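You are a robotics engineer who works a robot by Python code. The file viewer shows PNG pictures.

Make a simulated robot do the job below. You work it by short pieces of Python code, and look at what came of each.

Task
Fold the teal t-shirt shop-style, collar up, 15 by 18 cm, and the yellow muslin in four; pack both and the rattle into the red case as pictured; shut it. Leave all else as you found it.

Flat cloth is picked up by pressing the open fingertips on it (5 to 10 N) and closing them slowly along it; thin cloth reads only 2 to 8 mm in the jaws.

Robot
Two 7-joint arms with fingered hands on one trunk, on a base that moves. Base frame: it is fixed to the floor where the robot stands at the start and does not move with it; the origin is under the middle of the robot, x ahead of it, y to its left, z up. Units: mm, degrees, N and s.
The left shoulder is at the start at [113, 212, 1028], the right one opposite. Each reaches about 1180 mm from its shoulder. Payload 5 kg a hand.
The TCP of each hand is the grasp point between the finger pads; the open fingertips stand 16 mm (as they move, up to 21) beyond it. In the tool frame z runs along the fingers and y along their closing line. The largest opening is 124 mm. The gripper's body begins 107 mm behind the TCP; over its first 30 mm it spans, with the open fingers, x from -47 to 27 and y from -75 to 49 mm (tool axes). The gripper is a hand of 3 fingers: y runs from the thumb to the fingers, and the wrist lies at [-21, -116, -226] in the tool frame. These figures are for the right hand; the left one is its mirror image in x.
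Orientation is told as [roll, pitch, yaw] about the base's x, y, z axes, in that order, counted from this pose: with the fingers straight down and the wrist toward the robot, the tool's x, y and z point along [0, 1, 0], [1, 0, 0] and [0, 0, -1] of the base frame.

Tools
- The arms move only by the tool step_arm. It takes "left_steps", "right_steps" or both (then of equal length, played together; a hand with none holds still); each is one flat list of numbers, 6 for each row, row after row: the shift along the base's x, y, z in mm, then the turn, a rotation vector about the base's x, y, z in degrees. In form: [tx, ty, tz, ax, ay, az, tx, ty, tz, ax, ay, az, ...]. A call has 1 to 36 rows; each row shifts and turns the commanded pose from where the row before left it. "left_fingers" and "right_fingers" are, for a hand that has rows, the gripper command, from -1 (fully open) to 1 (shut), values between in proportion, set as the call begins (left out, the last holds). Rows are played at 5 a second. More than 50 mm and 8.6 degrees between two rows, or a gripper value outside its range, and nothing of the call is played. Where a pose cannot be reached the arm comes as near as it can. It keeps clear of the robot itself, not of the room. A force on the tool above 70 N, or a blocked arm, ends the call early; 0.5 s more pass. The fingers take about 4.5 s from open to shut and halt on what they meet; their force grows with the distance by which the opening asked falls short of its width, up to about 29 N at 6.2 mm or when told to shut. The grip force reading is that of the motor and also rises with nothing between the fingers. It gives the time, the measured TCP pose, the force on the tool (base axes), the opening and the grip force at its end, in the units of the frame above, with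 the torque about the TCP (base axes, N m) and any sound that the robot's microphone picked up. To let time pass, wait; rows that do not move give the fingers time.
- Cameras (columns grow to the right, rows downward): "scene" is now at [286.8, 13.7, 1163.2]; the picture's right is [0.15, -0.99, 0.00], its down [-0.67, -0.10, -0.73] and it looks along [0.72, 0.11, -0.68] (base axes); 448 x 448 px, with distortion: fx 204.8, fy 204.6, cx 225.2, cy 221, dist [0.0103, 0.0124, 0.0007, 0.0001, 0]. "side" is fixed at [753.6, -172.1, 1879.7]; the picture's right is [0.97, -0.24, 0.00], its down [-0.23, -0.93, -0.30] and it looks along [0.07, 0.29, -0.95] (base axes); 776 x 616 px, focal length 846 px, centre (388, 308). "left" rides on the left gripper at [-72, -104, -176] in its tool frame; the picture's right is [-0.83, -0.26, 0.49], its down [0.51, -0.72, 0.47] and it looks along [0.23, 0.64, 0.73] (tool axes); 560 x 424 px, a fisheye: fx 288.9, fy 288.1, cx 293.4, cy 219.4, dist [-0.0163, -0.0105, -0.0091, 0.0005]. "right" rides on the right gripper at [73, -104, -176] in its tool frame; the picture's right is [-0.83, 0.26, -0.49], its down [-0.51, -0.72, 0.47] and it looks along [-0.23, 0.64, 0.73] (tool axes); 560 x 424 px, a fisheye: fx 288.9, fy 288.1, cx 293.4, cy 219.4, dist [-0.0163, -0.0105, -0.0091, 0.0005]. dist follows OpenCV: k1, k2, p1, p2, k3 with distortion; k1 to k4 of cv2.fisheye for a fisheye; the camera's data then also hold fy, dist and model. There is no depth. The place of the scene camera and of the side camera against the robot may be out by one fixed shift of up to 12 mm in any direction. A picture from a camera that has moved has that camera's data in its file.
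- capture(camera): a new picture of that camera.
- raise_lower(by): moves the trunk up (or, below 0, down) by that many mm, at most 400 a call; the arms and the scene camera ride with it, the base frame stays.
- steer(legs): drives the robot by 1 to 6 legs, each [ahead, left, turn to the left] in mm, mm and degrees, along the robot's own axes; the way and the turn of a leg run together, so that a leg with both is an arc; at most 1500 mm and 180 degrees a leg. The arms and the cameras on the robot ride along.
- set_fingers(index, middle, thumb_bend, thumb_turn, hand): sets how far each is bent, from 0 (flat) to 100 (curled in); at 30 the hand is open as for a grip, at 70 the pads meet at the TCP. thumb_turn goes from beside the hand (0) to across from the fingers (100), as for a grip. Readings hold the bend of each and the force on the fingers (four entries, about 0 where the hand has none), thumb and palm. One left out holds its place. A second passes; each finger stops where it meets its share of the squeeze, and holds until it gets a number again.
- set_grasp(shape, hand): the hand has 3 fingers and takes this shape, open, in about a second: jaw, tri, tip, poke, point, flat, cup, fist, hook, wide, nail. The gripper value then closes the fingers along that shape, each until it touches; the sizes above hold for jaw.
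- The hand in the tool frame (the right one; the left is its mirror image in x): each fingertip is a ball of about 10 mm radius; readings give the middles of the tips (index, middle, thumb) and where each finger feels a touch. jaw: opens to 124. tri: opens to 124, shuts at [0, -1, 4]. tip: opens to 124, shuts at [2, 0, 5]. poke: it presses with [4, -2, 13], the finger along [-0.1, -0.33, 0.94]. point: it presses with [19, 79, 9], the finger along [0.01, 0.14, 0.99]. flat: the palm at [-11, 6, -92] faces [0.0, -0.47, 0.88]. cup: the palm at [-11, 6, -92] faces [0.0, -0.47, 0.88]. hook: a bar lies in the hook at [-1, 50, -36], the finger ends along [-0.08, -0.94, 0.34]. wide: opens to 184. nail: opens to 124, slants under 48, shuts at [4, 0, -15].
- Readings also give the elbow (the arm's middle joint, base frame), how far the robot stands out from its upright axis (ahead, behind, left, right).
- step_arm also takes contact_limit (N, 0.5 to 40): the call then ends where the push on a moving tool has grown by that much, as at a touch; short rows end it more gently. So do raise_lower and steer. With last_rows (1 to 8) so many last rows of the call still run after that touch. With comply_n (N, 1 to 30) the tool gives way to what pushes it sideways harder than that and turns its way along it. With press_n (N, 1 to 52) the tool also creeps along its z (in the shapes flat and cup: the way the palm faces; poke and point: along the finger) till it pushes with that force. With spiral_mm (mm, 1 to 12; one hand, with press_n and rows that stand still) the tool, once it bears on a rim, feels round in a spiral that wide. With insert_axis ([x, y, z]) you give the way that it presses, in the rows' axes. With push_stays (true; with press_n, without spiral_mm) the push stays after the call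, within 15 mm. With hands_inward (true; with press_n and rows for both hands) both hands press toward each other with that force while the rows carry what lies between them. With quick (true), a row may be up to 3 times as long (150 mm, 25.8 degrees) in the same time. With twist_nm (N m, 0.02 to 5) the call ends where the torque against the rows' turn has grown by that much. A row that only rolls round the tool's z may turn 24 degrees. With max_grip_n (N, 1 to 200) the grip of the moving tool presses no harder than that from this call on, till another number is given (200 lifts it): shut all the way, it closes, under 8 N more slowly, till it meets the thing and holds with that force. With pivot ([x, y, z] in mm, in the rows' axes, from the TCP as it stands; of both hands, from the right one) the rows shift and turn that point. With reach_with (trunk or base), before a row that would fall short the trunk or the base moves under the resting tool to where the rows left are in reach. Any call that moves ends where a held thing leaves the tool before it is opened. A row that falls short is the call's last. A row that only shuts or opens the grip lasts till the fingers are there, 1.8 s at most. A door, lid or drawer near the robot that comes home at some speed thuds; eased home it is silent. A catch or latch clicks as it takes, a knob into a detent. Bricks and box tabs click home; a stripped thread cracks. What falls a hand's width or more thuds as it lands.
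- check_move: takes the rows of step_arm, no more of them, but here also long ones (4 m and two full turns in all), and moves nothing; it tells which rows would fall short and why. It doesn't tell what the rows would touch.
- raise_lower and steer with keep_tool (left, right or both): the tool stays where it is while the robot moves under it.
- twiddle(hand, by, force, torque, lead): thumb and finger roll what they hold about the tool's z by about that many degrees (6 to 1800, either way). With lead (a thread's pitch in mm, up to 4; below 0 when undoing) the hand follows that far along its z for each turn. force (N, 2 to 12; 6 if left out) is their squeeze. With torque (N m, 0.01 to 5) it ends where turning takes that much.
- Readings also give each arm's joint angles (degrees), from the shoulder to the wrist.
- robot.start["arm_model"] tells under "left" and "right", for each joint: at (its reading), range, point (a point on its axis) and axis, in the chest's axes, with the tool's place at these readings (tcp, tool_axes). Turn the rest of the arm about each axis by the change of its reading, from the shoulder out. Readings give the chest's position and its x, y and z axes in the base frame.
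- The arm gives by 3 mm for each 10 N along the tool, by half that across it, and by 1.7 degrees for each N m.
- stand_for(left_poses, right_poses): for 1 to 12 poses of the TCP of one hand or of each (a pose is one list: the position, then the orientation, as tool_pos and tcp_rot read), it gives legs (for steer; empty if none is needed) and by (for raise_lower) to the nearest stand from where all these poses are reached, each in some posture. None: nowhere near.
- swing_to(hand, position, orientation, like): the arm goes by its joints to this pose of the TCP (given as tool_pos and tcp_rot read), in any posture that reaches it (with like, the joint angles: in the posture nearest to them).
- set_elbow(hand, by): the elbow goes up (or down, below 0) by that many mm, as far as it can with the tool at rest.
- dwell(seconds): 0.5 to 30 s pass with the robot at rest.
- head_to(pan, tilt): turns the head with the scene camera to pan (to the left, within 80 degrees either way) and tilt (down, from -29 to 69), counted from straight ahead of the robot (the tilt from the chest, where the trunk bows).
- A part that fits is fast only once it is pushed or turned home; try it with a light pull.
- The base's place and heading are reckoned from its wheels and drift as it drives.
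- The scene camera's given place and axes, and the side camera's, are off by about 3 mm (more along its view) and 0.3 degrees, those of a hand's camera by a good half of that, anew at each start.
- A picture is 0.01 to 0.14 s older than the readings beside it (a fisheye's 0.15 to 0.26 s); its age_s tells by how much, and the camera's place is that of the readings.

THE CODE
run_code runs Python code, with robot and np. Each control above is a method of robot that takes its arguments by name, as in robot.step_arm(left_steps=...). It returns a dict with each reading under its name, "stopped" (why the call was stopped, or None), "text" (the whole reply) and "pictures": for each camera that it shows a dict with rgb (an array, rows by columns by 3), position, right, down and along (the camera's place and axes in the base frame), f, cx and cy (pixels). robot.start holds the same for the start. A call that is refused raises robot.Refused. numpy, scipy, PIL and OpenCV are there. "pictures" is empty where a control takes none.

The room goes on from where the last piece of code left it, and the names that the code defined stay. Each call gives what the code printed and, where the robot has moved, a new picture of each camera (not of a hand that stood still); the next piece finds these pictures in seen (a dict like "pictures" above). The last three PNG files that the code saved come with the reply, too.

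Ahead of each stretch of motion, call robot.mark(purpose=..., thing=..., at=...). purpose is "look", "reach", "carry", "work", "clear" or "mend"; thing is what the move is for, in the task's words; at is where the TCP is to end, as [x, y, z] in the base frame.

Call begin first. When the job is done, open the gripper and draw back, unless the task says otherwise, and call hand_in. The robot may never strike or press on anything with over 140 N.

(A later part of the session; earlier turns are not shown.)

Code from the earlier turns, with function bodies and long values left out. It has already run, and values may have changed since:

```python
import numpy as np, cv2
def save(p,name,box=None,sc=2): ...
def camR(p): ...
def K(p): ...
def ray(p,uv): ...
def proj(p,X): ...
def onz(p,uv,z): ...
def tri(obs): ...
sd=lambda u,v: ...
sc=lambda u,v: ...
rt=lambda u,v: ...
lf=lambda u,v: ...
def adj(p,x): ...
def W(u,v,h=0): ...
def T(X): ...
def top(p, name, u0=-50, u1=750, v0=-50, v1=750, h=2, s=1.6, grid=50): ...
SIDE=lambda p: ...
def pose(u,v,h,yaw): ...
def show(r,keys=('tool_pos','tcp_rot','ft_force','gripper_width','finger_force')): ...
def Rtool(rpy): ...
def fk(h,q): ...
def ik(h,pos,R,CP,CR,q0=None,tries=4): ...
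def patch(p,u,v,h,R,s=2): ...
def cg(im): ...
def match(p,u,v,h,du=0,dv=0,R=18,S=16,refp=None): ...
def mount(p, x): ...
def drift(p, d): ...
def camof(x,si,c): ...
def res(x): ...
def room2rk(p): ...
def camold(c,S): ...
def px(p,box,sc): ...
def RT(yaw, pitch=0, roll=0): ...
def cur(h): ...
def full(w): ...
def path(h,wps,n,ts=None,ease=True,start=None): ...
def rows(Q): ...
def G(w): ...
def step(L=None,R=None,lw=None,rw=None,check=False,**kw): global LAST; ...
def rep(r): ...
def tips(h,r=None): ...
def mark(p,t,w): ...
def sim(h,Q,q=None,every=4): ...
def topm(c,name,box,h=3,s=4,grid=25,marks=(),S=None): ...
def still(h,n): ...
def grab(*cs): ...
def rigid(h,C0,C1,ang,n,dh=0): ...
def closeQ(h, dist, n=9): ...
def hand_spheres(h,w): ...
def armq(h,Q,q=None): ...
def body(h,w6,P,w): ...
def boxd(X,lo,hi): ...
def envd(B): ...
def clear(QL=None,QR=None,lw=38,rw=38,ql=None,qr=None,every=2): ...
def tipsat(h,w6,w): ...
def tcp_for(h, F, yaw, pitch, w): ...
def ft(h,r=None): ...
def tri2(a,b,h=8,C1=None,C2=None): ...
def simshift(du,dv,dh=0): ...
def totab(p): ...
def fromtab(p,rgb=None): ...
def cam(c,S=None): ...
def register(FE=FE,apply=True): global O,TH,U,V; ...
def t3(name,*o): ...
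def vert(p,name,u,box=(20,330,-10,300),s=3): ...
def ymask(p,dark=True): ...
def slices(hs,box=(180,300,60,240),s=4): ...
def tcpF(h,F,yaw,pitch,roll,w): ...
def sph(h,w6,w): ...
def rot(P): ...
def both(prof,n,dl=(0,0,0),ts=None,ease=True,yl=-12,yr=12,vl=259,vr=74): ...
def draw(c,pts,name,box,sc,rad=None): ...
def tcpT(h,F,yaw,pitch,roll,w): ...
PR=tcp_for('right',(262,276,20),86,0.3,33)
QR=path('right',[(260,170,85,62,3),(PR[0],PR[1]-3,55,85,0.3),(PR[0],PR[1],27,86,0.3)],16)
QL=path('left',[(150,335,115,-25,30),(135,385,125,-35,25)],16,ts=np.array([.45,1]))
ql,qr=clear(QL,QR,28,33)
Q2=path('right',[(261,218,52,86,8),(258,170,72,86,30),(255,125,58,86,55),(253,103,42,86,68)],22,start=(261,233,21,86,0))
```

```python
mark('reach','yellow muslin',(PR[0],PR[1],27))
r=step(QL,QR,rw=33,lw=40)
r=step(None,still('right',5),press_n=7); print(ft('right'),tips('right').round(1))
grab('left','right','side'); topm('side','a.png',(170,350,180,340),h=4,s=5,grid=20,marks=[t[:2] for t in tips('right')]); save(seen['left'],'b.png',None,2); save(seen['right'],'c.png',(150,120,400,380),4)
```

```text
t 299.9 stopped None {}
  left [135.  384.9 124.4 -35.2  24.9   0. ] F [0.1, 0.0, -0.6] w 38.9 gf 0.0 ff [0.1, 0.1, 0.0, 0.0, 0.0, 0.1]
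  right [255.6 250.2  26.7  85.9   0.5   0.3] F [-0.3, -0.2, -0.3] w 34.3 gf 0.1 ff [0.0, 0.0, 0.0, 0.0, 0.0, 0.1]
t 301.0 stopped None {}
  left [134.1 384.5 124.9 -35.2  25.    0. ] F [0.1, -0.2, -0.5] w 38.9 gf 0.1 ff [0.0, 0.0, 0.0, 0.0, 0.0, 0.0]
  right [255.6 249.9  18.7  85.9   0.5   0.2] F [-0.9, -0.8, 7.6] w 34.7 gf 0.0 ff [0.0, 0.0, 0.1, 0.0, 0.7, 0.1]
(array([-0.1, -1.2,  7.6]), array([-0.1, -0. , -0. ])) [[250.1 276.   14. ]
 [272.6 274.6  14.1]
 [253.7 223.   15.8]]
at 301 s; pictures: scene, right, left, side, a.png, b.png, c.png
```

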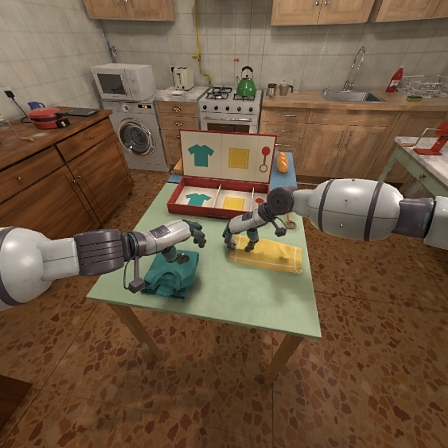

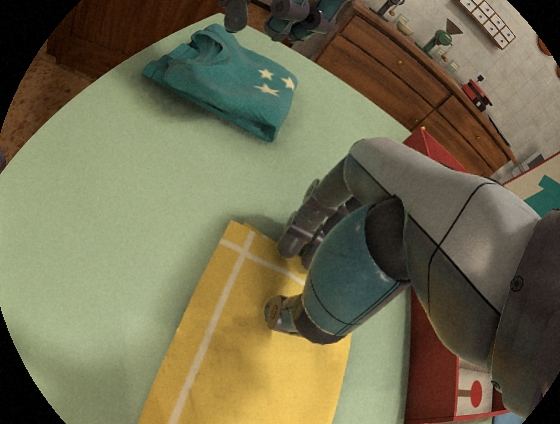

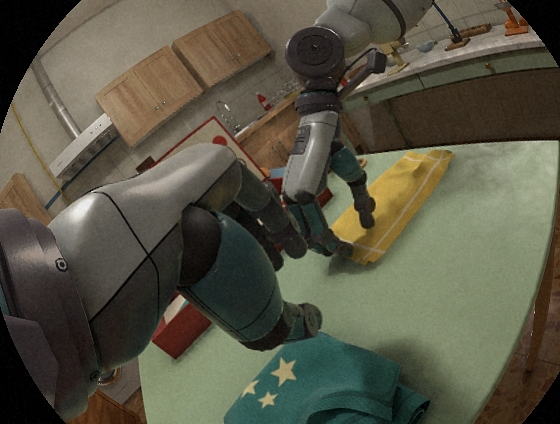

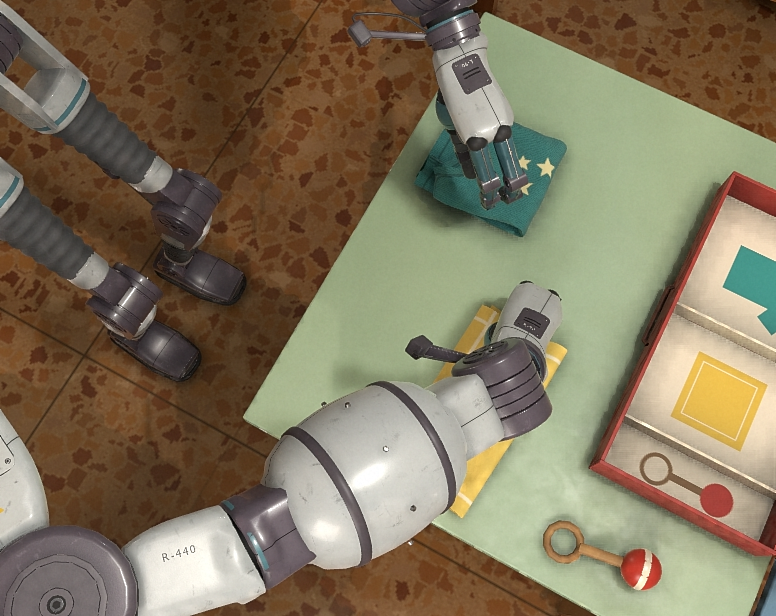

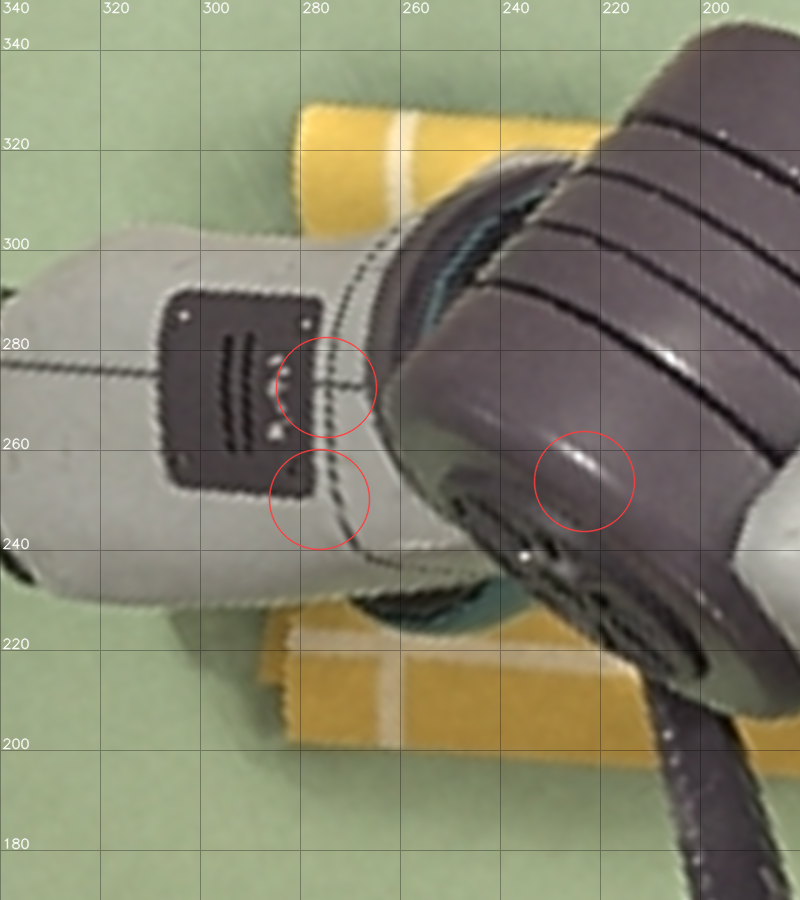

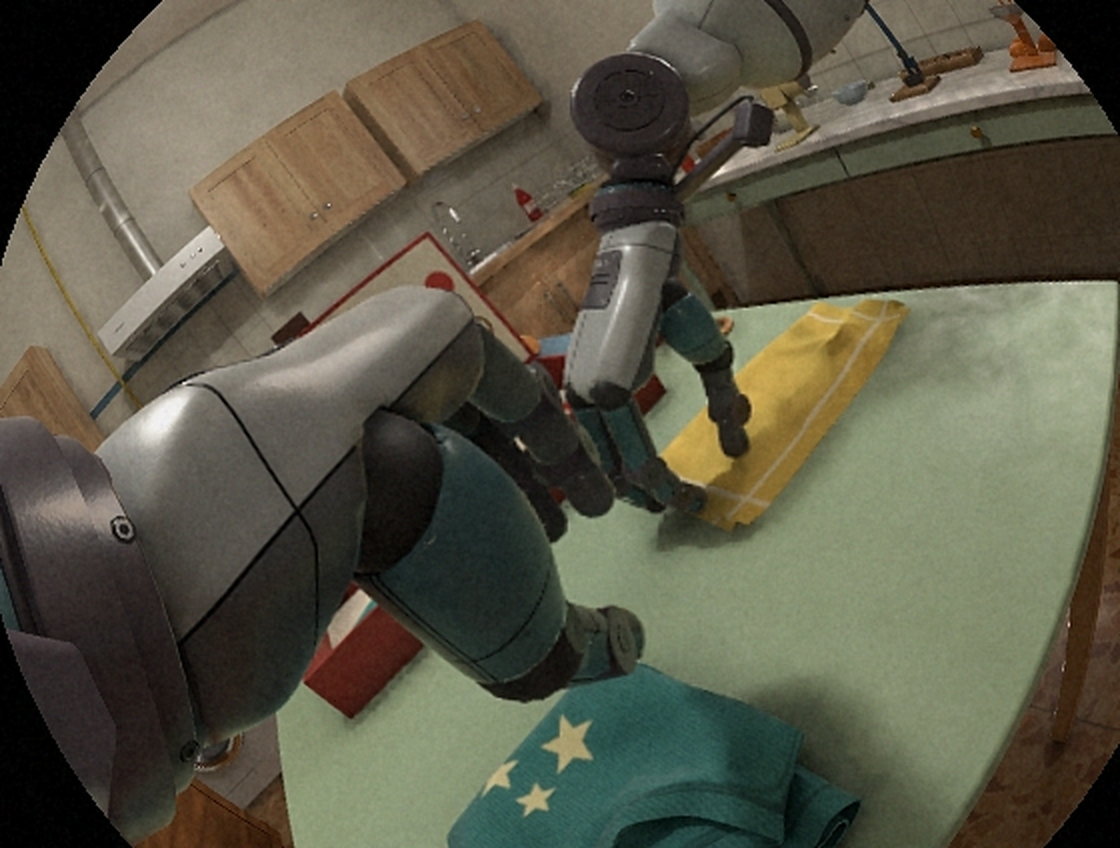

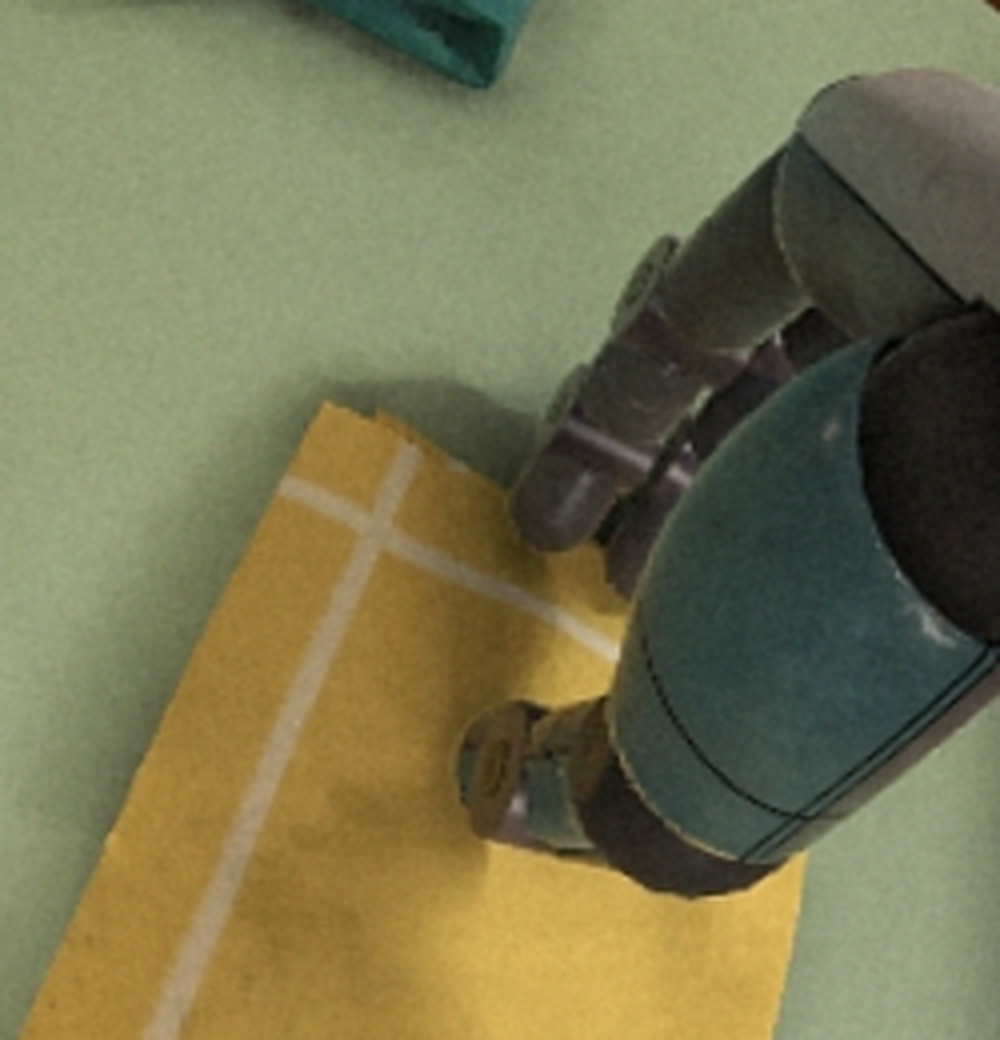

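```python
mark('work','yellow muslin',(255,236,19))
Q=closeQ('right',-14,9); Q[:,4]+=-np.clip(np.arange(10)/4,0,1)*1.5
r=step(None,Q,rw=0,press_n=6.5,max_grip_n=13); print(tips('right').round(1))
grab('left','right','side'); save(seen['left'],'b.png',(290,150,440,290),7); save(seen['right'],'c.png',(150,120,400,380),4)
```

```text
t 303.3 stopped None {}
  left [134.4 384.5 124.8 -35.2  25.    0. ] F [0.1, -0.1, -0.4] w 38.9 gf 0.0 ff [0.1, 0.0, 0.0, 0.0, 0.0, 0.1]
  right [255.2 235.9  19.   86.4  -0.7   0.3] F [0.8, 0.0, 5.6] w 0.0 gf 13.7 ff [0.1, 0.1, 0.0, 0.0, 0.0, 0.1]
[[246.  245.1  14.1]
 [270.1 239.   14.9]
 [253.8 223.5  15.3]]
at 303 s; pictures: scene, right, side, b.png, c.png
```

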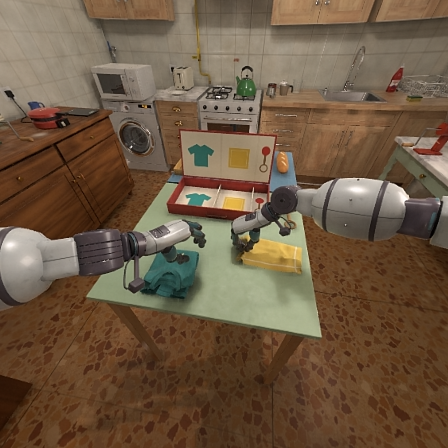

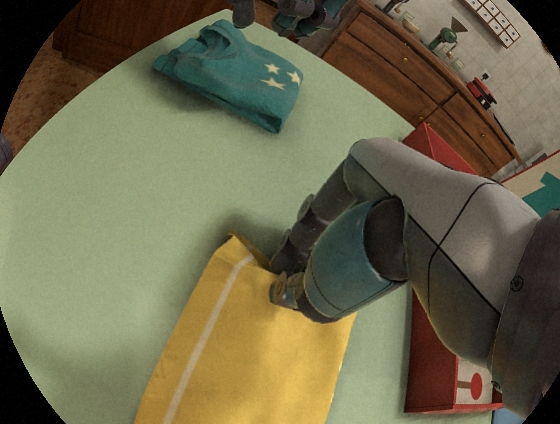

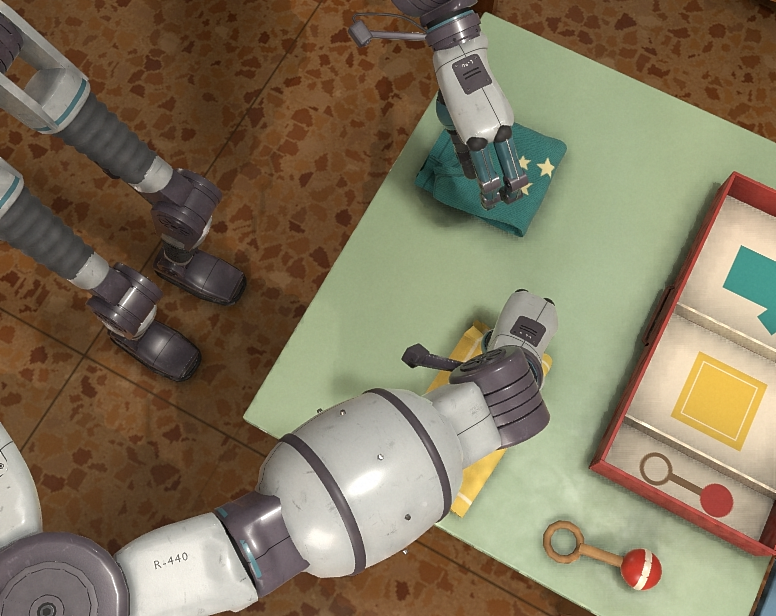

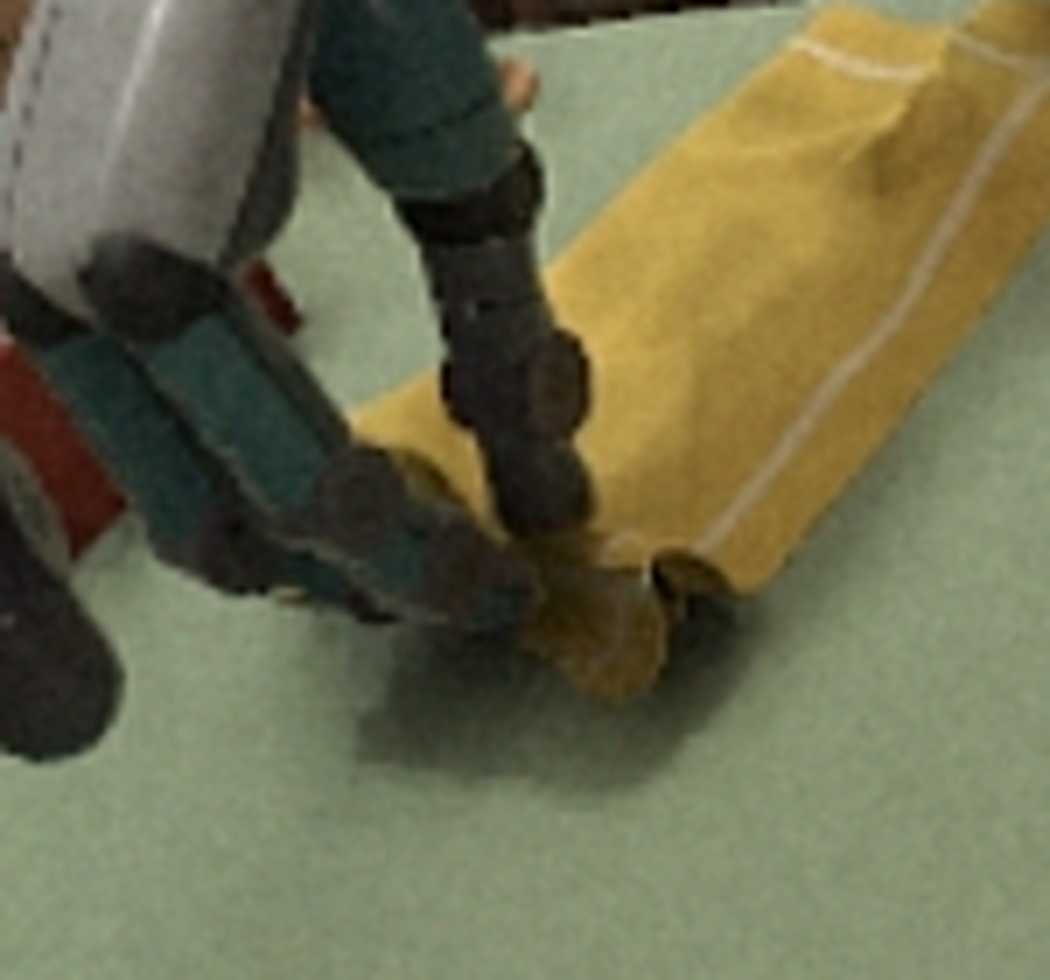

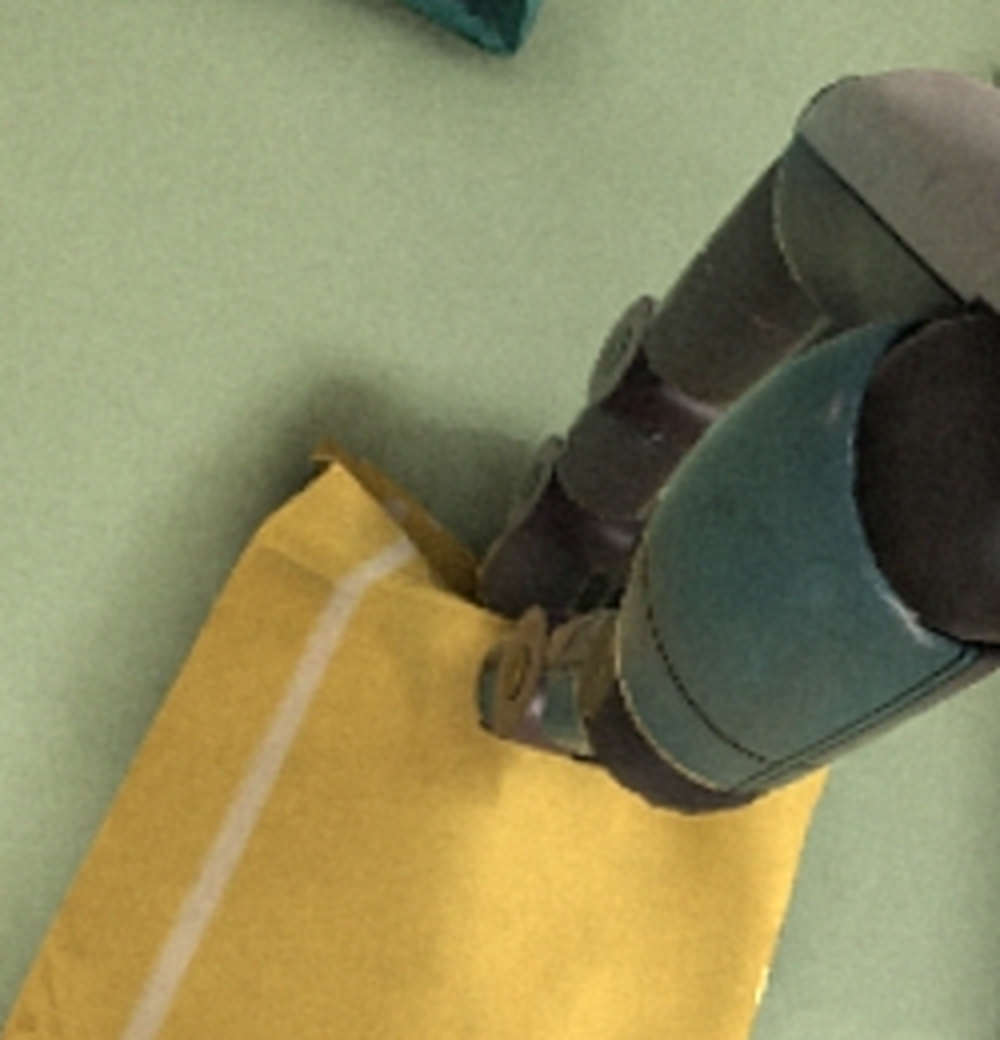

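```python
Q1=path('right',[(254,222,54,86,8),(251,175,74,86,28)],12)
Q2=path('right',[(248,125,62,86,50),(246,101,47,86,62)],13,start=Q1[-1])
step(None,np.vstack([Q1,Q2[1:]]),check=True)
mark('work','yellow muslin',(246,101,47))
r=step(None,Q1)
grab('left','right','side','scene'); save(seen['left'],'a.png',(310,110,480,280),6); save(seen['right'],'b.png',(130,150,400,424),4); save(seen['scene'],'c.png',(225,210,315,285),10)
```

```text
right_steps 25 9.5 3.4
every row is in reach
t 306.3 stopped None {}
  left [134.8 384.8 124.8 -35.2  25.    0. ] F [0.2, 0.1, -0.4] w 38.9 gf 0.1 ff [0.0, 0.1, 0.1, 0.0, 0.0, 0.0]
  right [251.  174.   71.2  85.7  27.5   0.2] F [-0.1, 0.2, -0.7] w 0.0 gf 12.6 ff [0.0, 0.0, 0.1, 0.0, 0.0, 0.1]
at 307 s; pictures: scene, right, side, a.png, b.png, c.png
```

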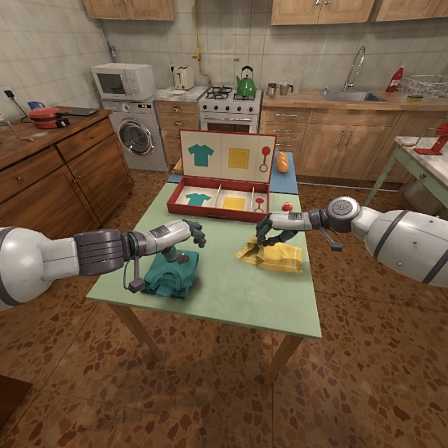

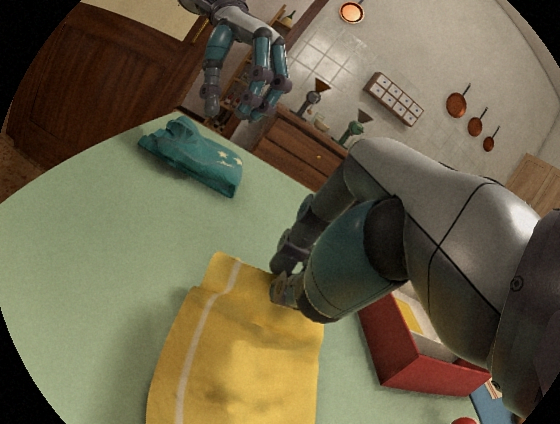

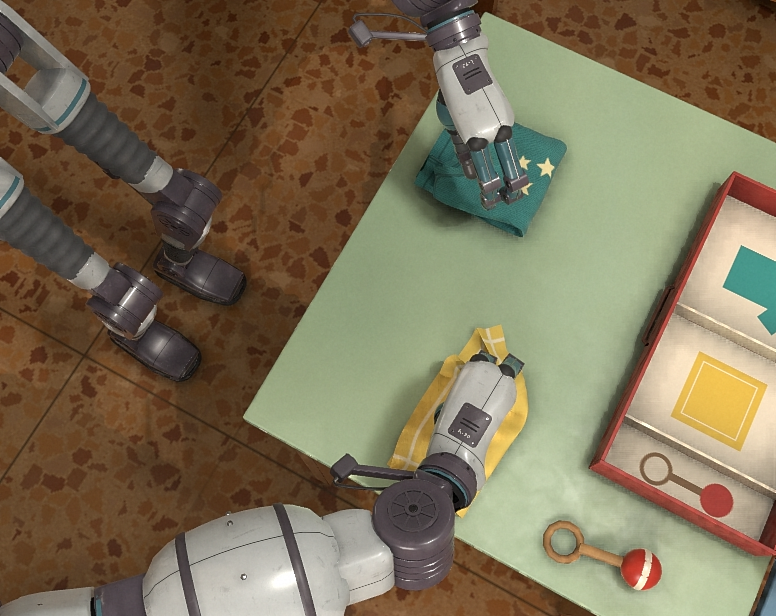

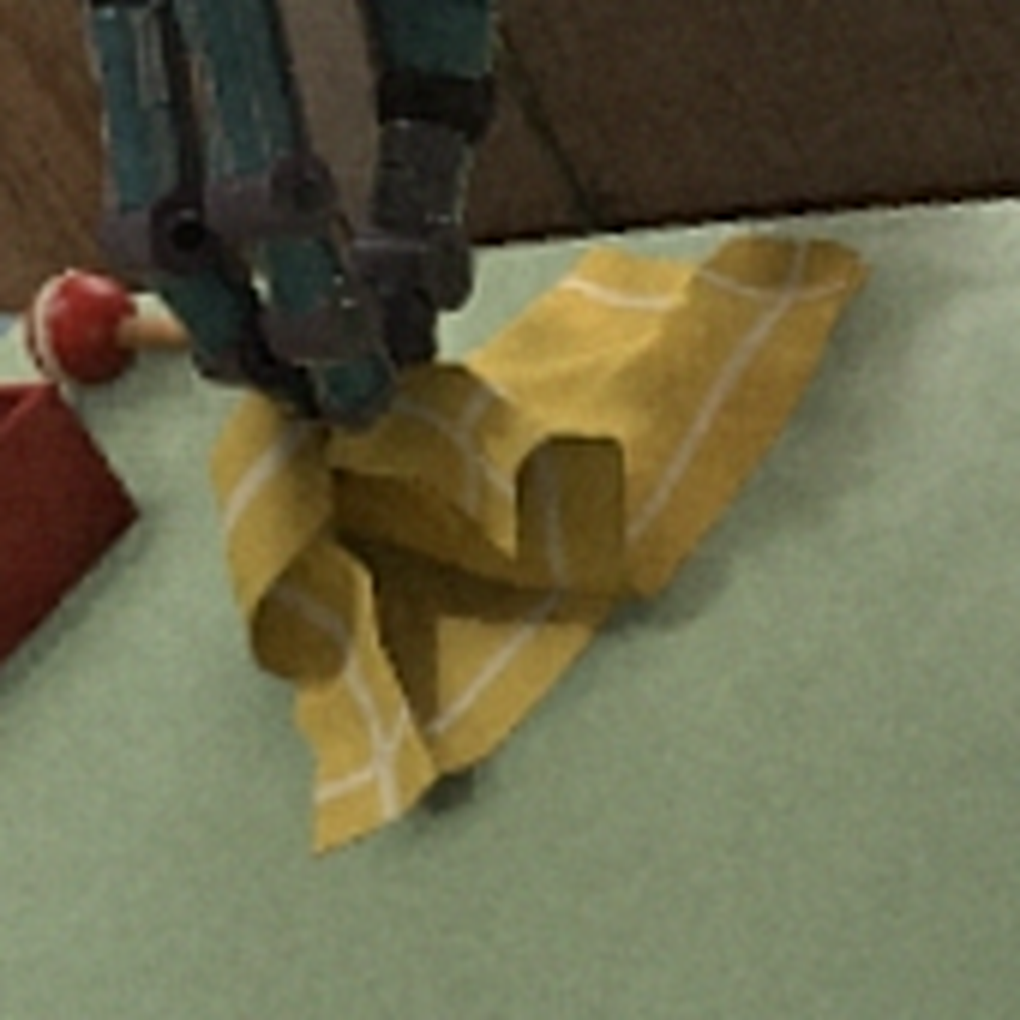

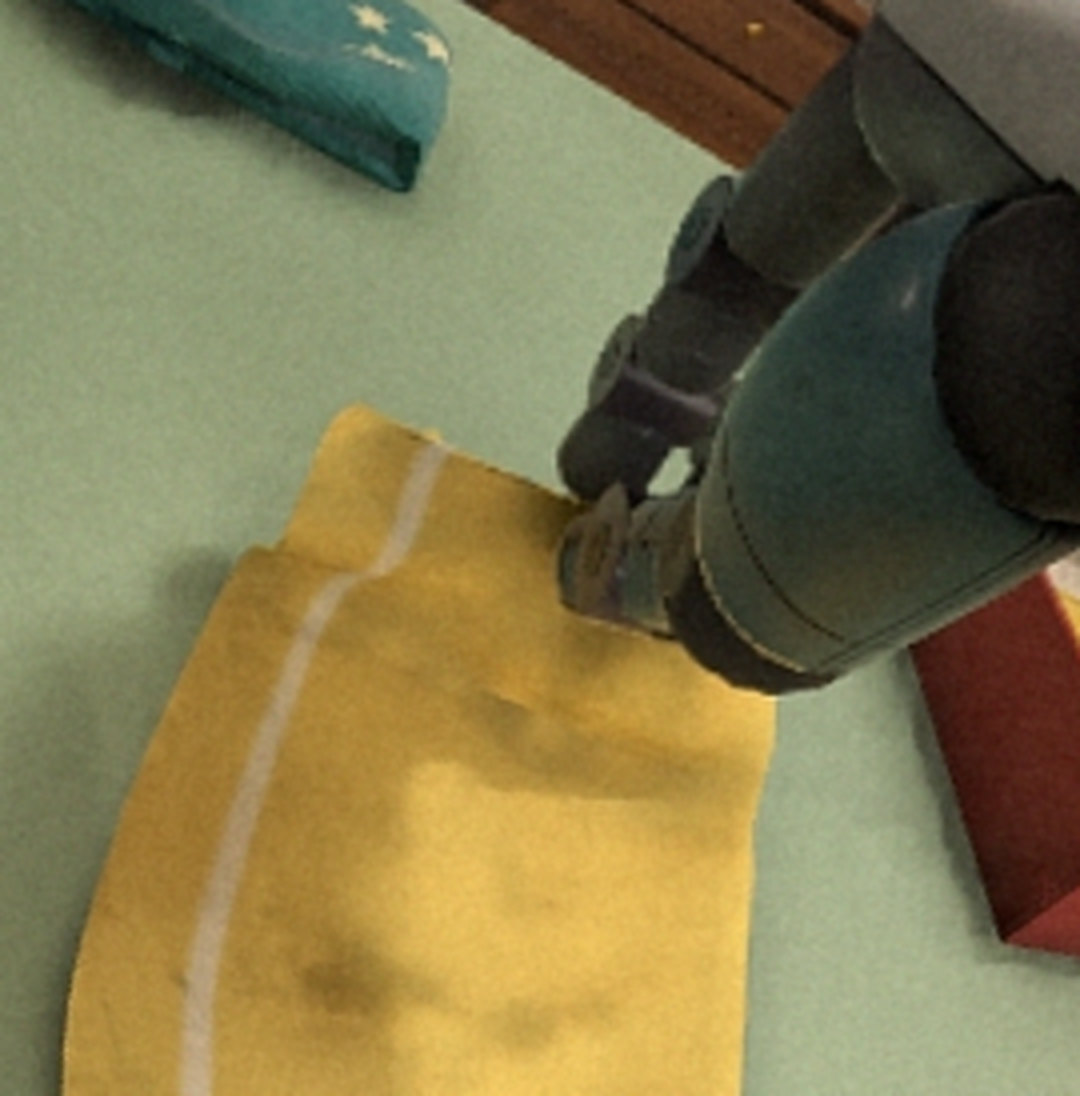

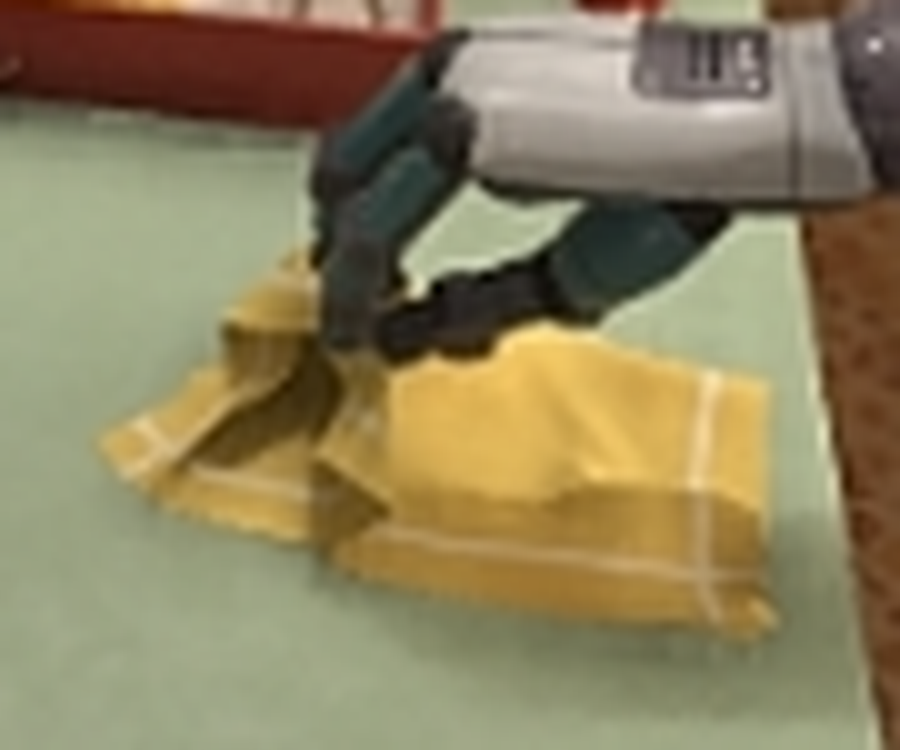

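```python
mark('mend','yellow muslin',(257,246,42))
Q=path('right',[(254,215,66,86,10),(257,248,44,86,-4)],12)
r=step(None,Q)
grab('left','right','side','scene'); save(seen['left'],'a.png',(290,130,460,300),6); save(seen['right'],'b.png',(130,150,400,424),4); topm('scene','c.png',(160,380,20,320),h=3,s=3.5,grid=20)
```

```text
t 310.2 stopped None {}
  left [134.8 384.6 124.7 -35.2  24.9   0. ] F [0.4, -0.1, -0.9] w 38.9 gf 0.1 ff [0.0, 0.0, 0.0, 0.0, 0.0, 0.0]
  right [257.4 248.6  44.4  85.9  -3.9  -0.1] F [-0.3, 0.4, 0.2] w 0.0 gf 13.0 ff [0.0, 0.1, 0.0, 0.0, 0.0, 0.0]
at 311 s; pictures: scene, right, side, a.png, b.png, c.png
```

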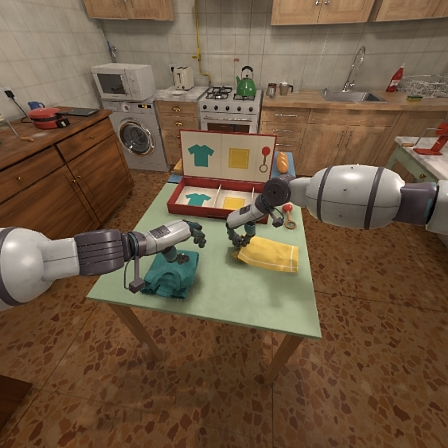

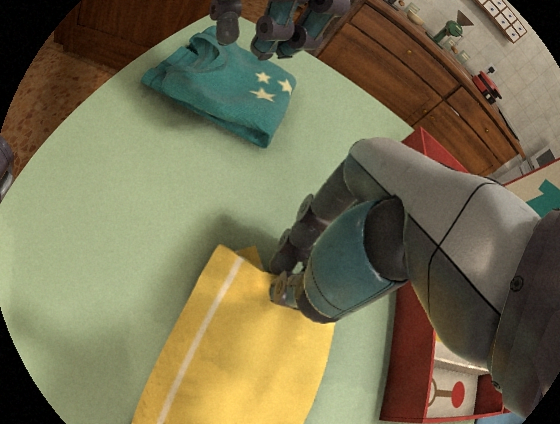

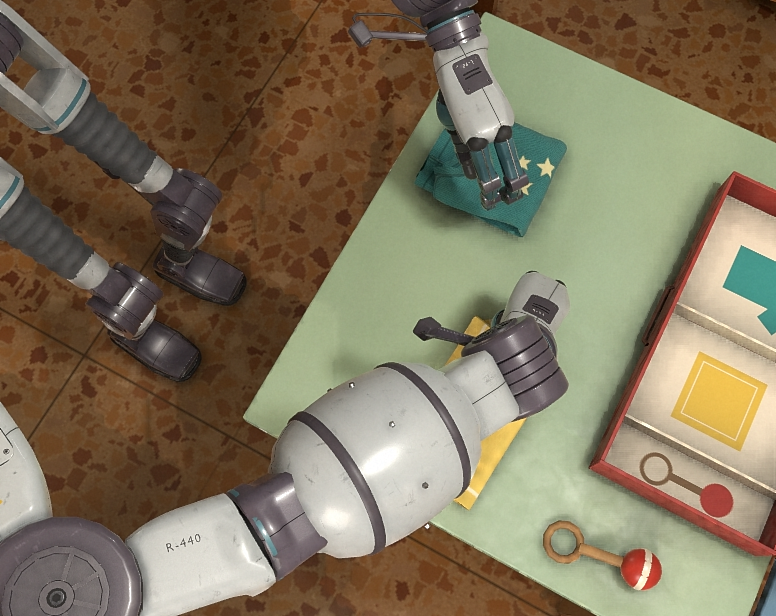

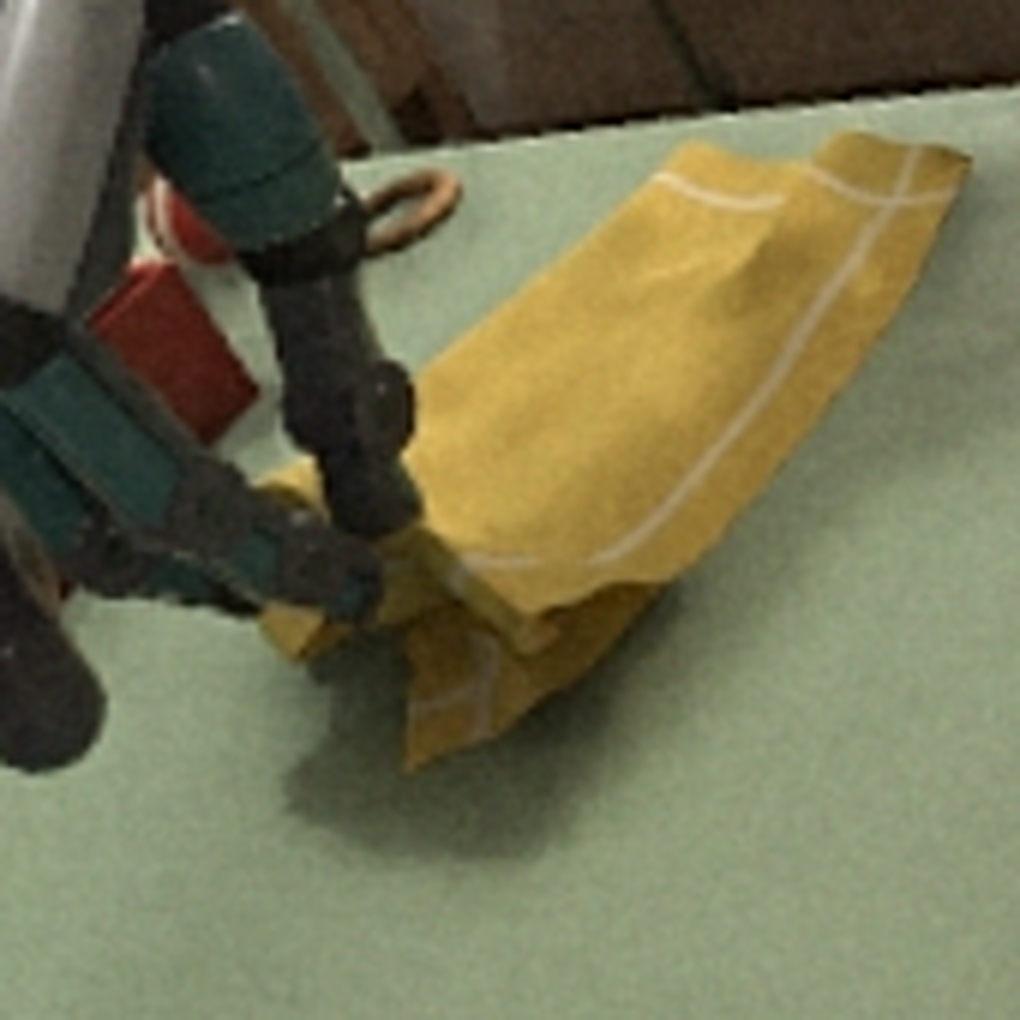

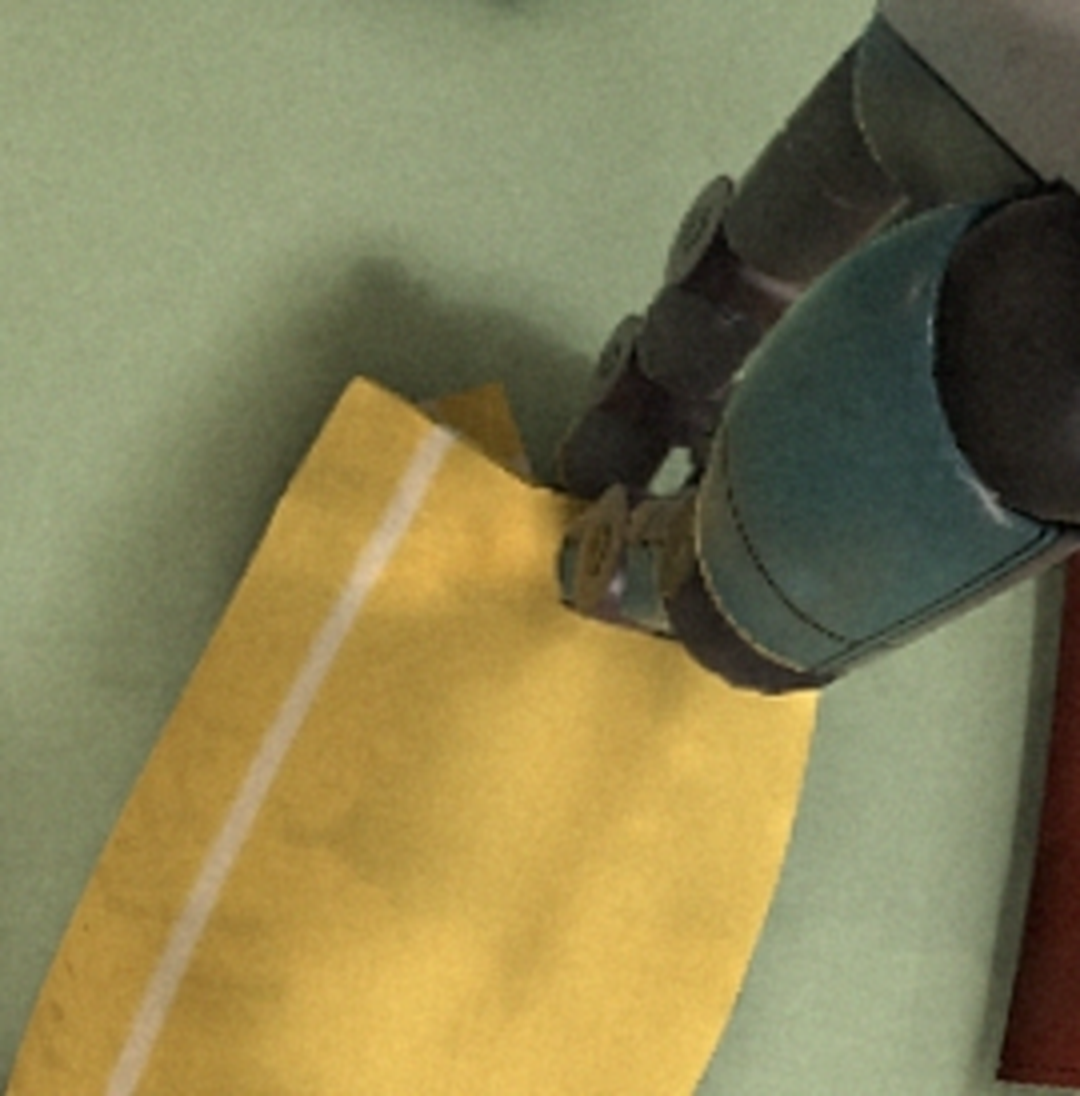

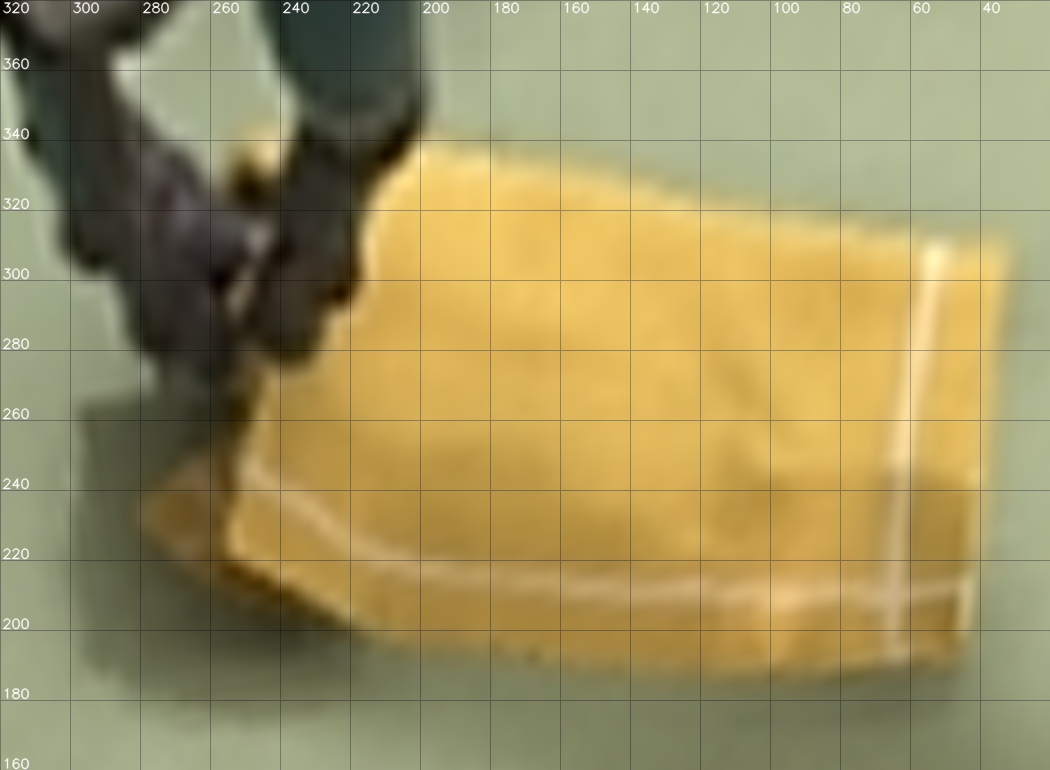

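```python
Q=path('right',[(257,252,46,86,20),(257,254,40,86,38),(257,248,33,86,36)],13)
r=step(None,Q)
grab('left'); save(seen['left'],'a.png',(290,130,460,300),6)
Q=np.vstack([still('right',2),path('right',[(256,244,50,86,30),(254,225,85,86,15)],8)[1:]])
r=step(None,Q,rw=26)
grab('left','right','side','scene'); save(seen['left'],'b.png',(290,130,460,300),6); topm('right','c.png',(160,380,20,320),h=3,s=3.5,grid=20)
```

```text
t 314.8 stopped None {}
  left [134.8 384.7 124.8 -35.2  25.    0. ] F [0.1, -0.2, -0.6] w 38.9 gf 0.1 ff [0.1, 0.0, 0.0, 0.1, 0.1, 0.1]
  right [256.8 247.4  33.1  86.4  36.2  -0.2] F [0.0, -0.2, -0.7] w 0.0 gf 13.5 ff [0.0, 0.0, 0.0, 0.0, 0.0, 0.1]
t 317.8 stopped None {}
  left [134.6 384.8 124.8 -35.2  25.    0. ] F [0.1, -0.3, -0.7] w 38.9 gf 0.1 ff [0.0, 0.1, 0.1, 0.0, 0.1, 0.0]
  right [254.1 226.   84.8  85.6  15.    0. ] F [-0.2, 0.2, -0.6] w 26.4 gf 0.0 ff [0.1, 0.0, 0.0, 0.1, 0.0, 0.1]
at 318 s; pictures: scene, right, side, a.png, b.png, c.png
```

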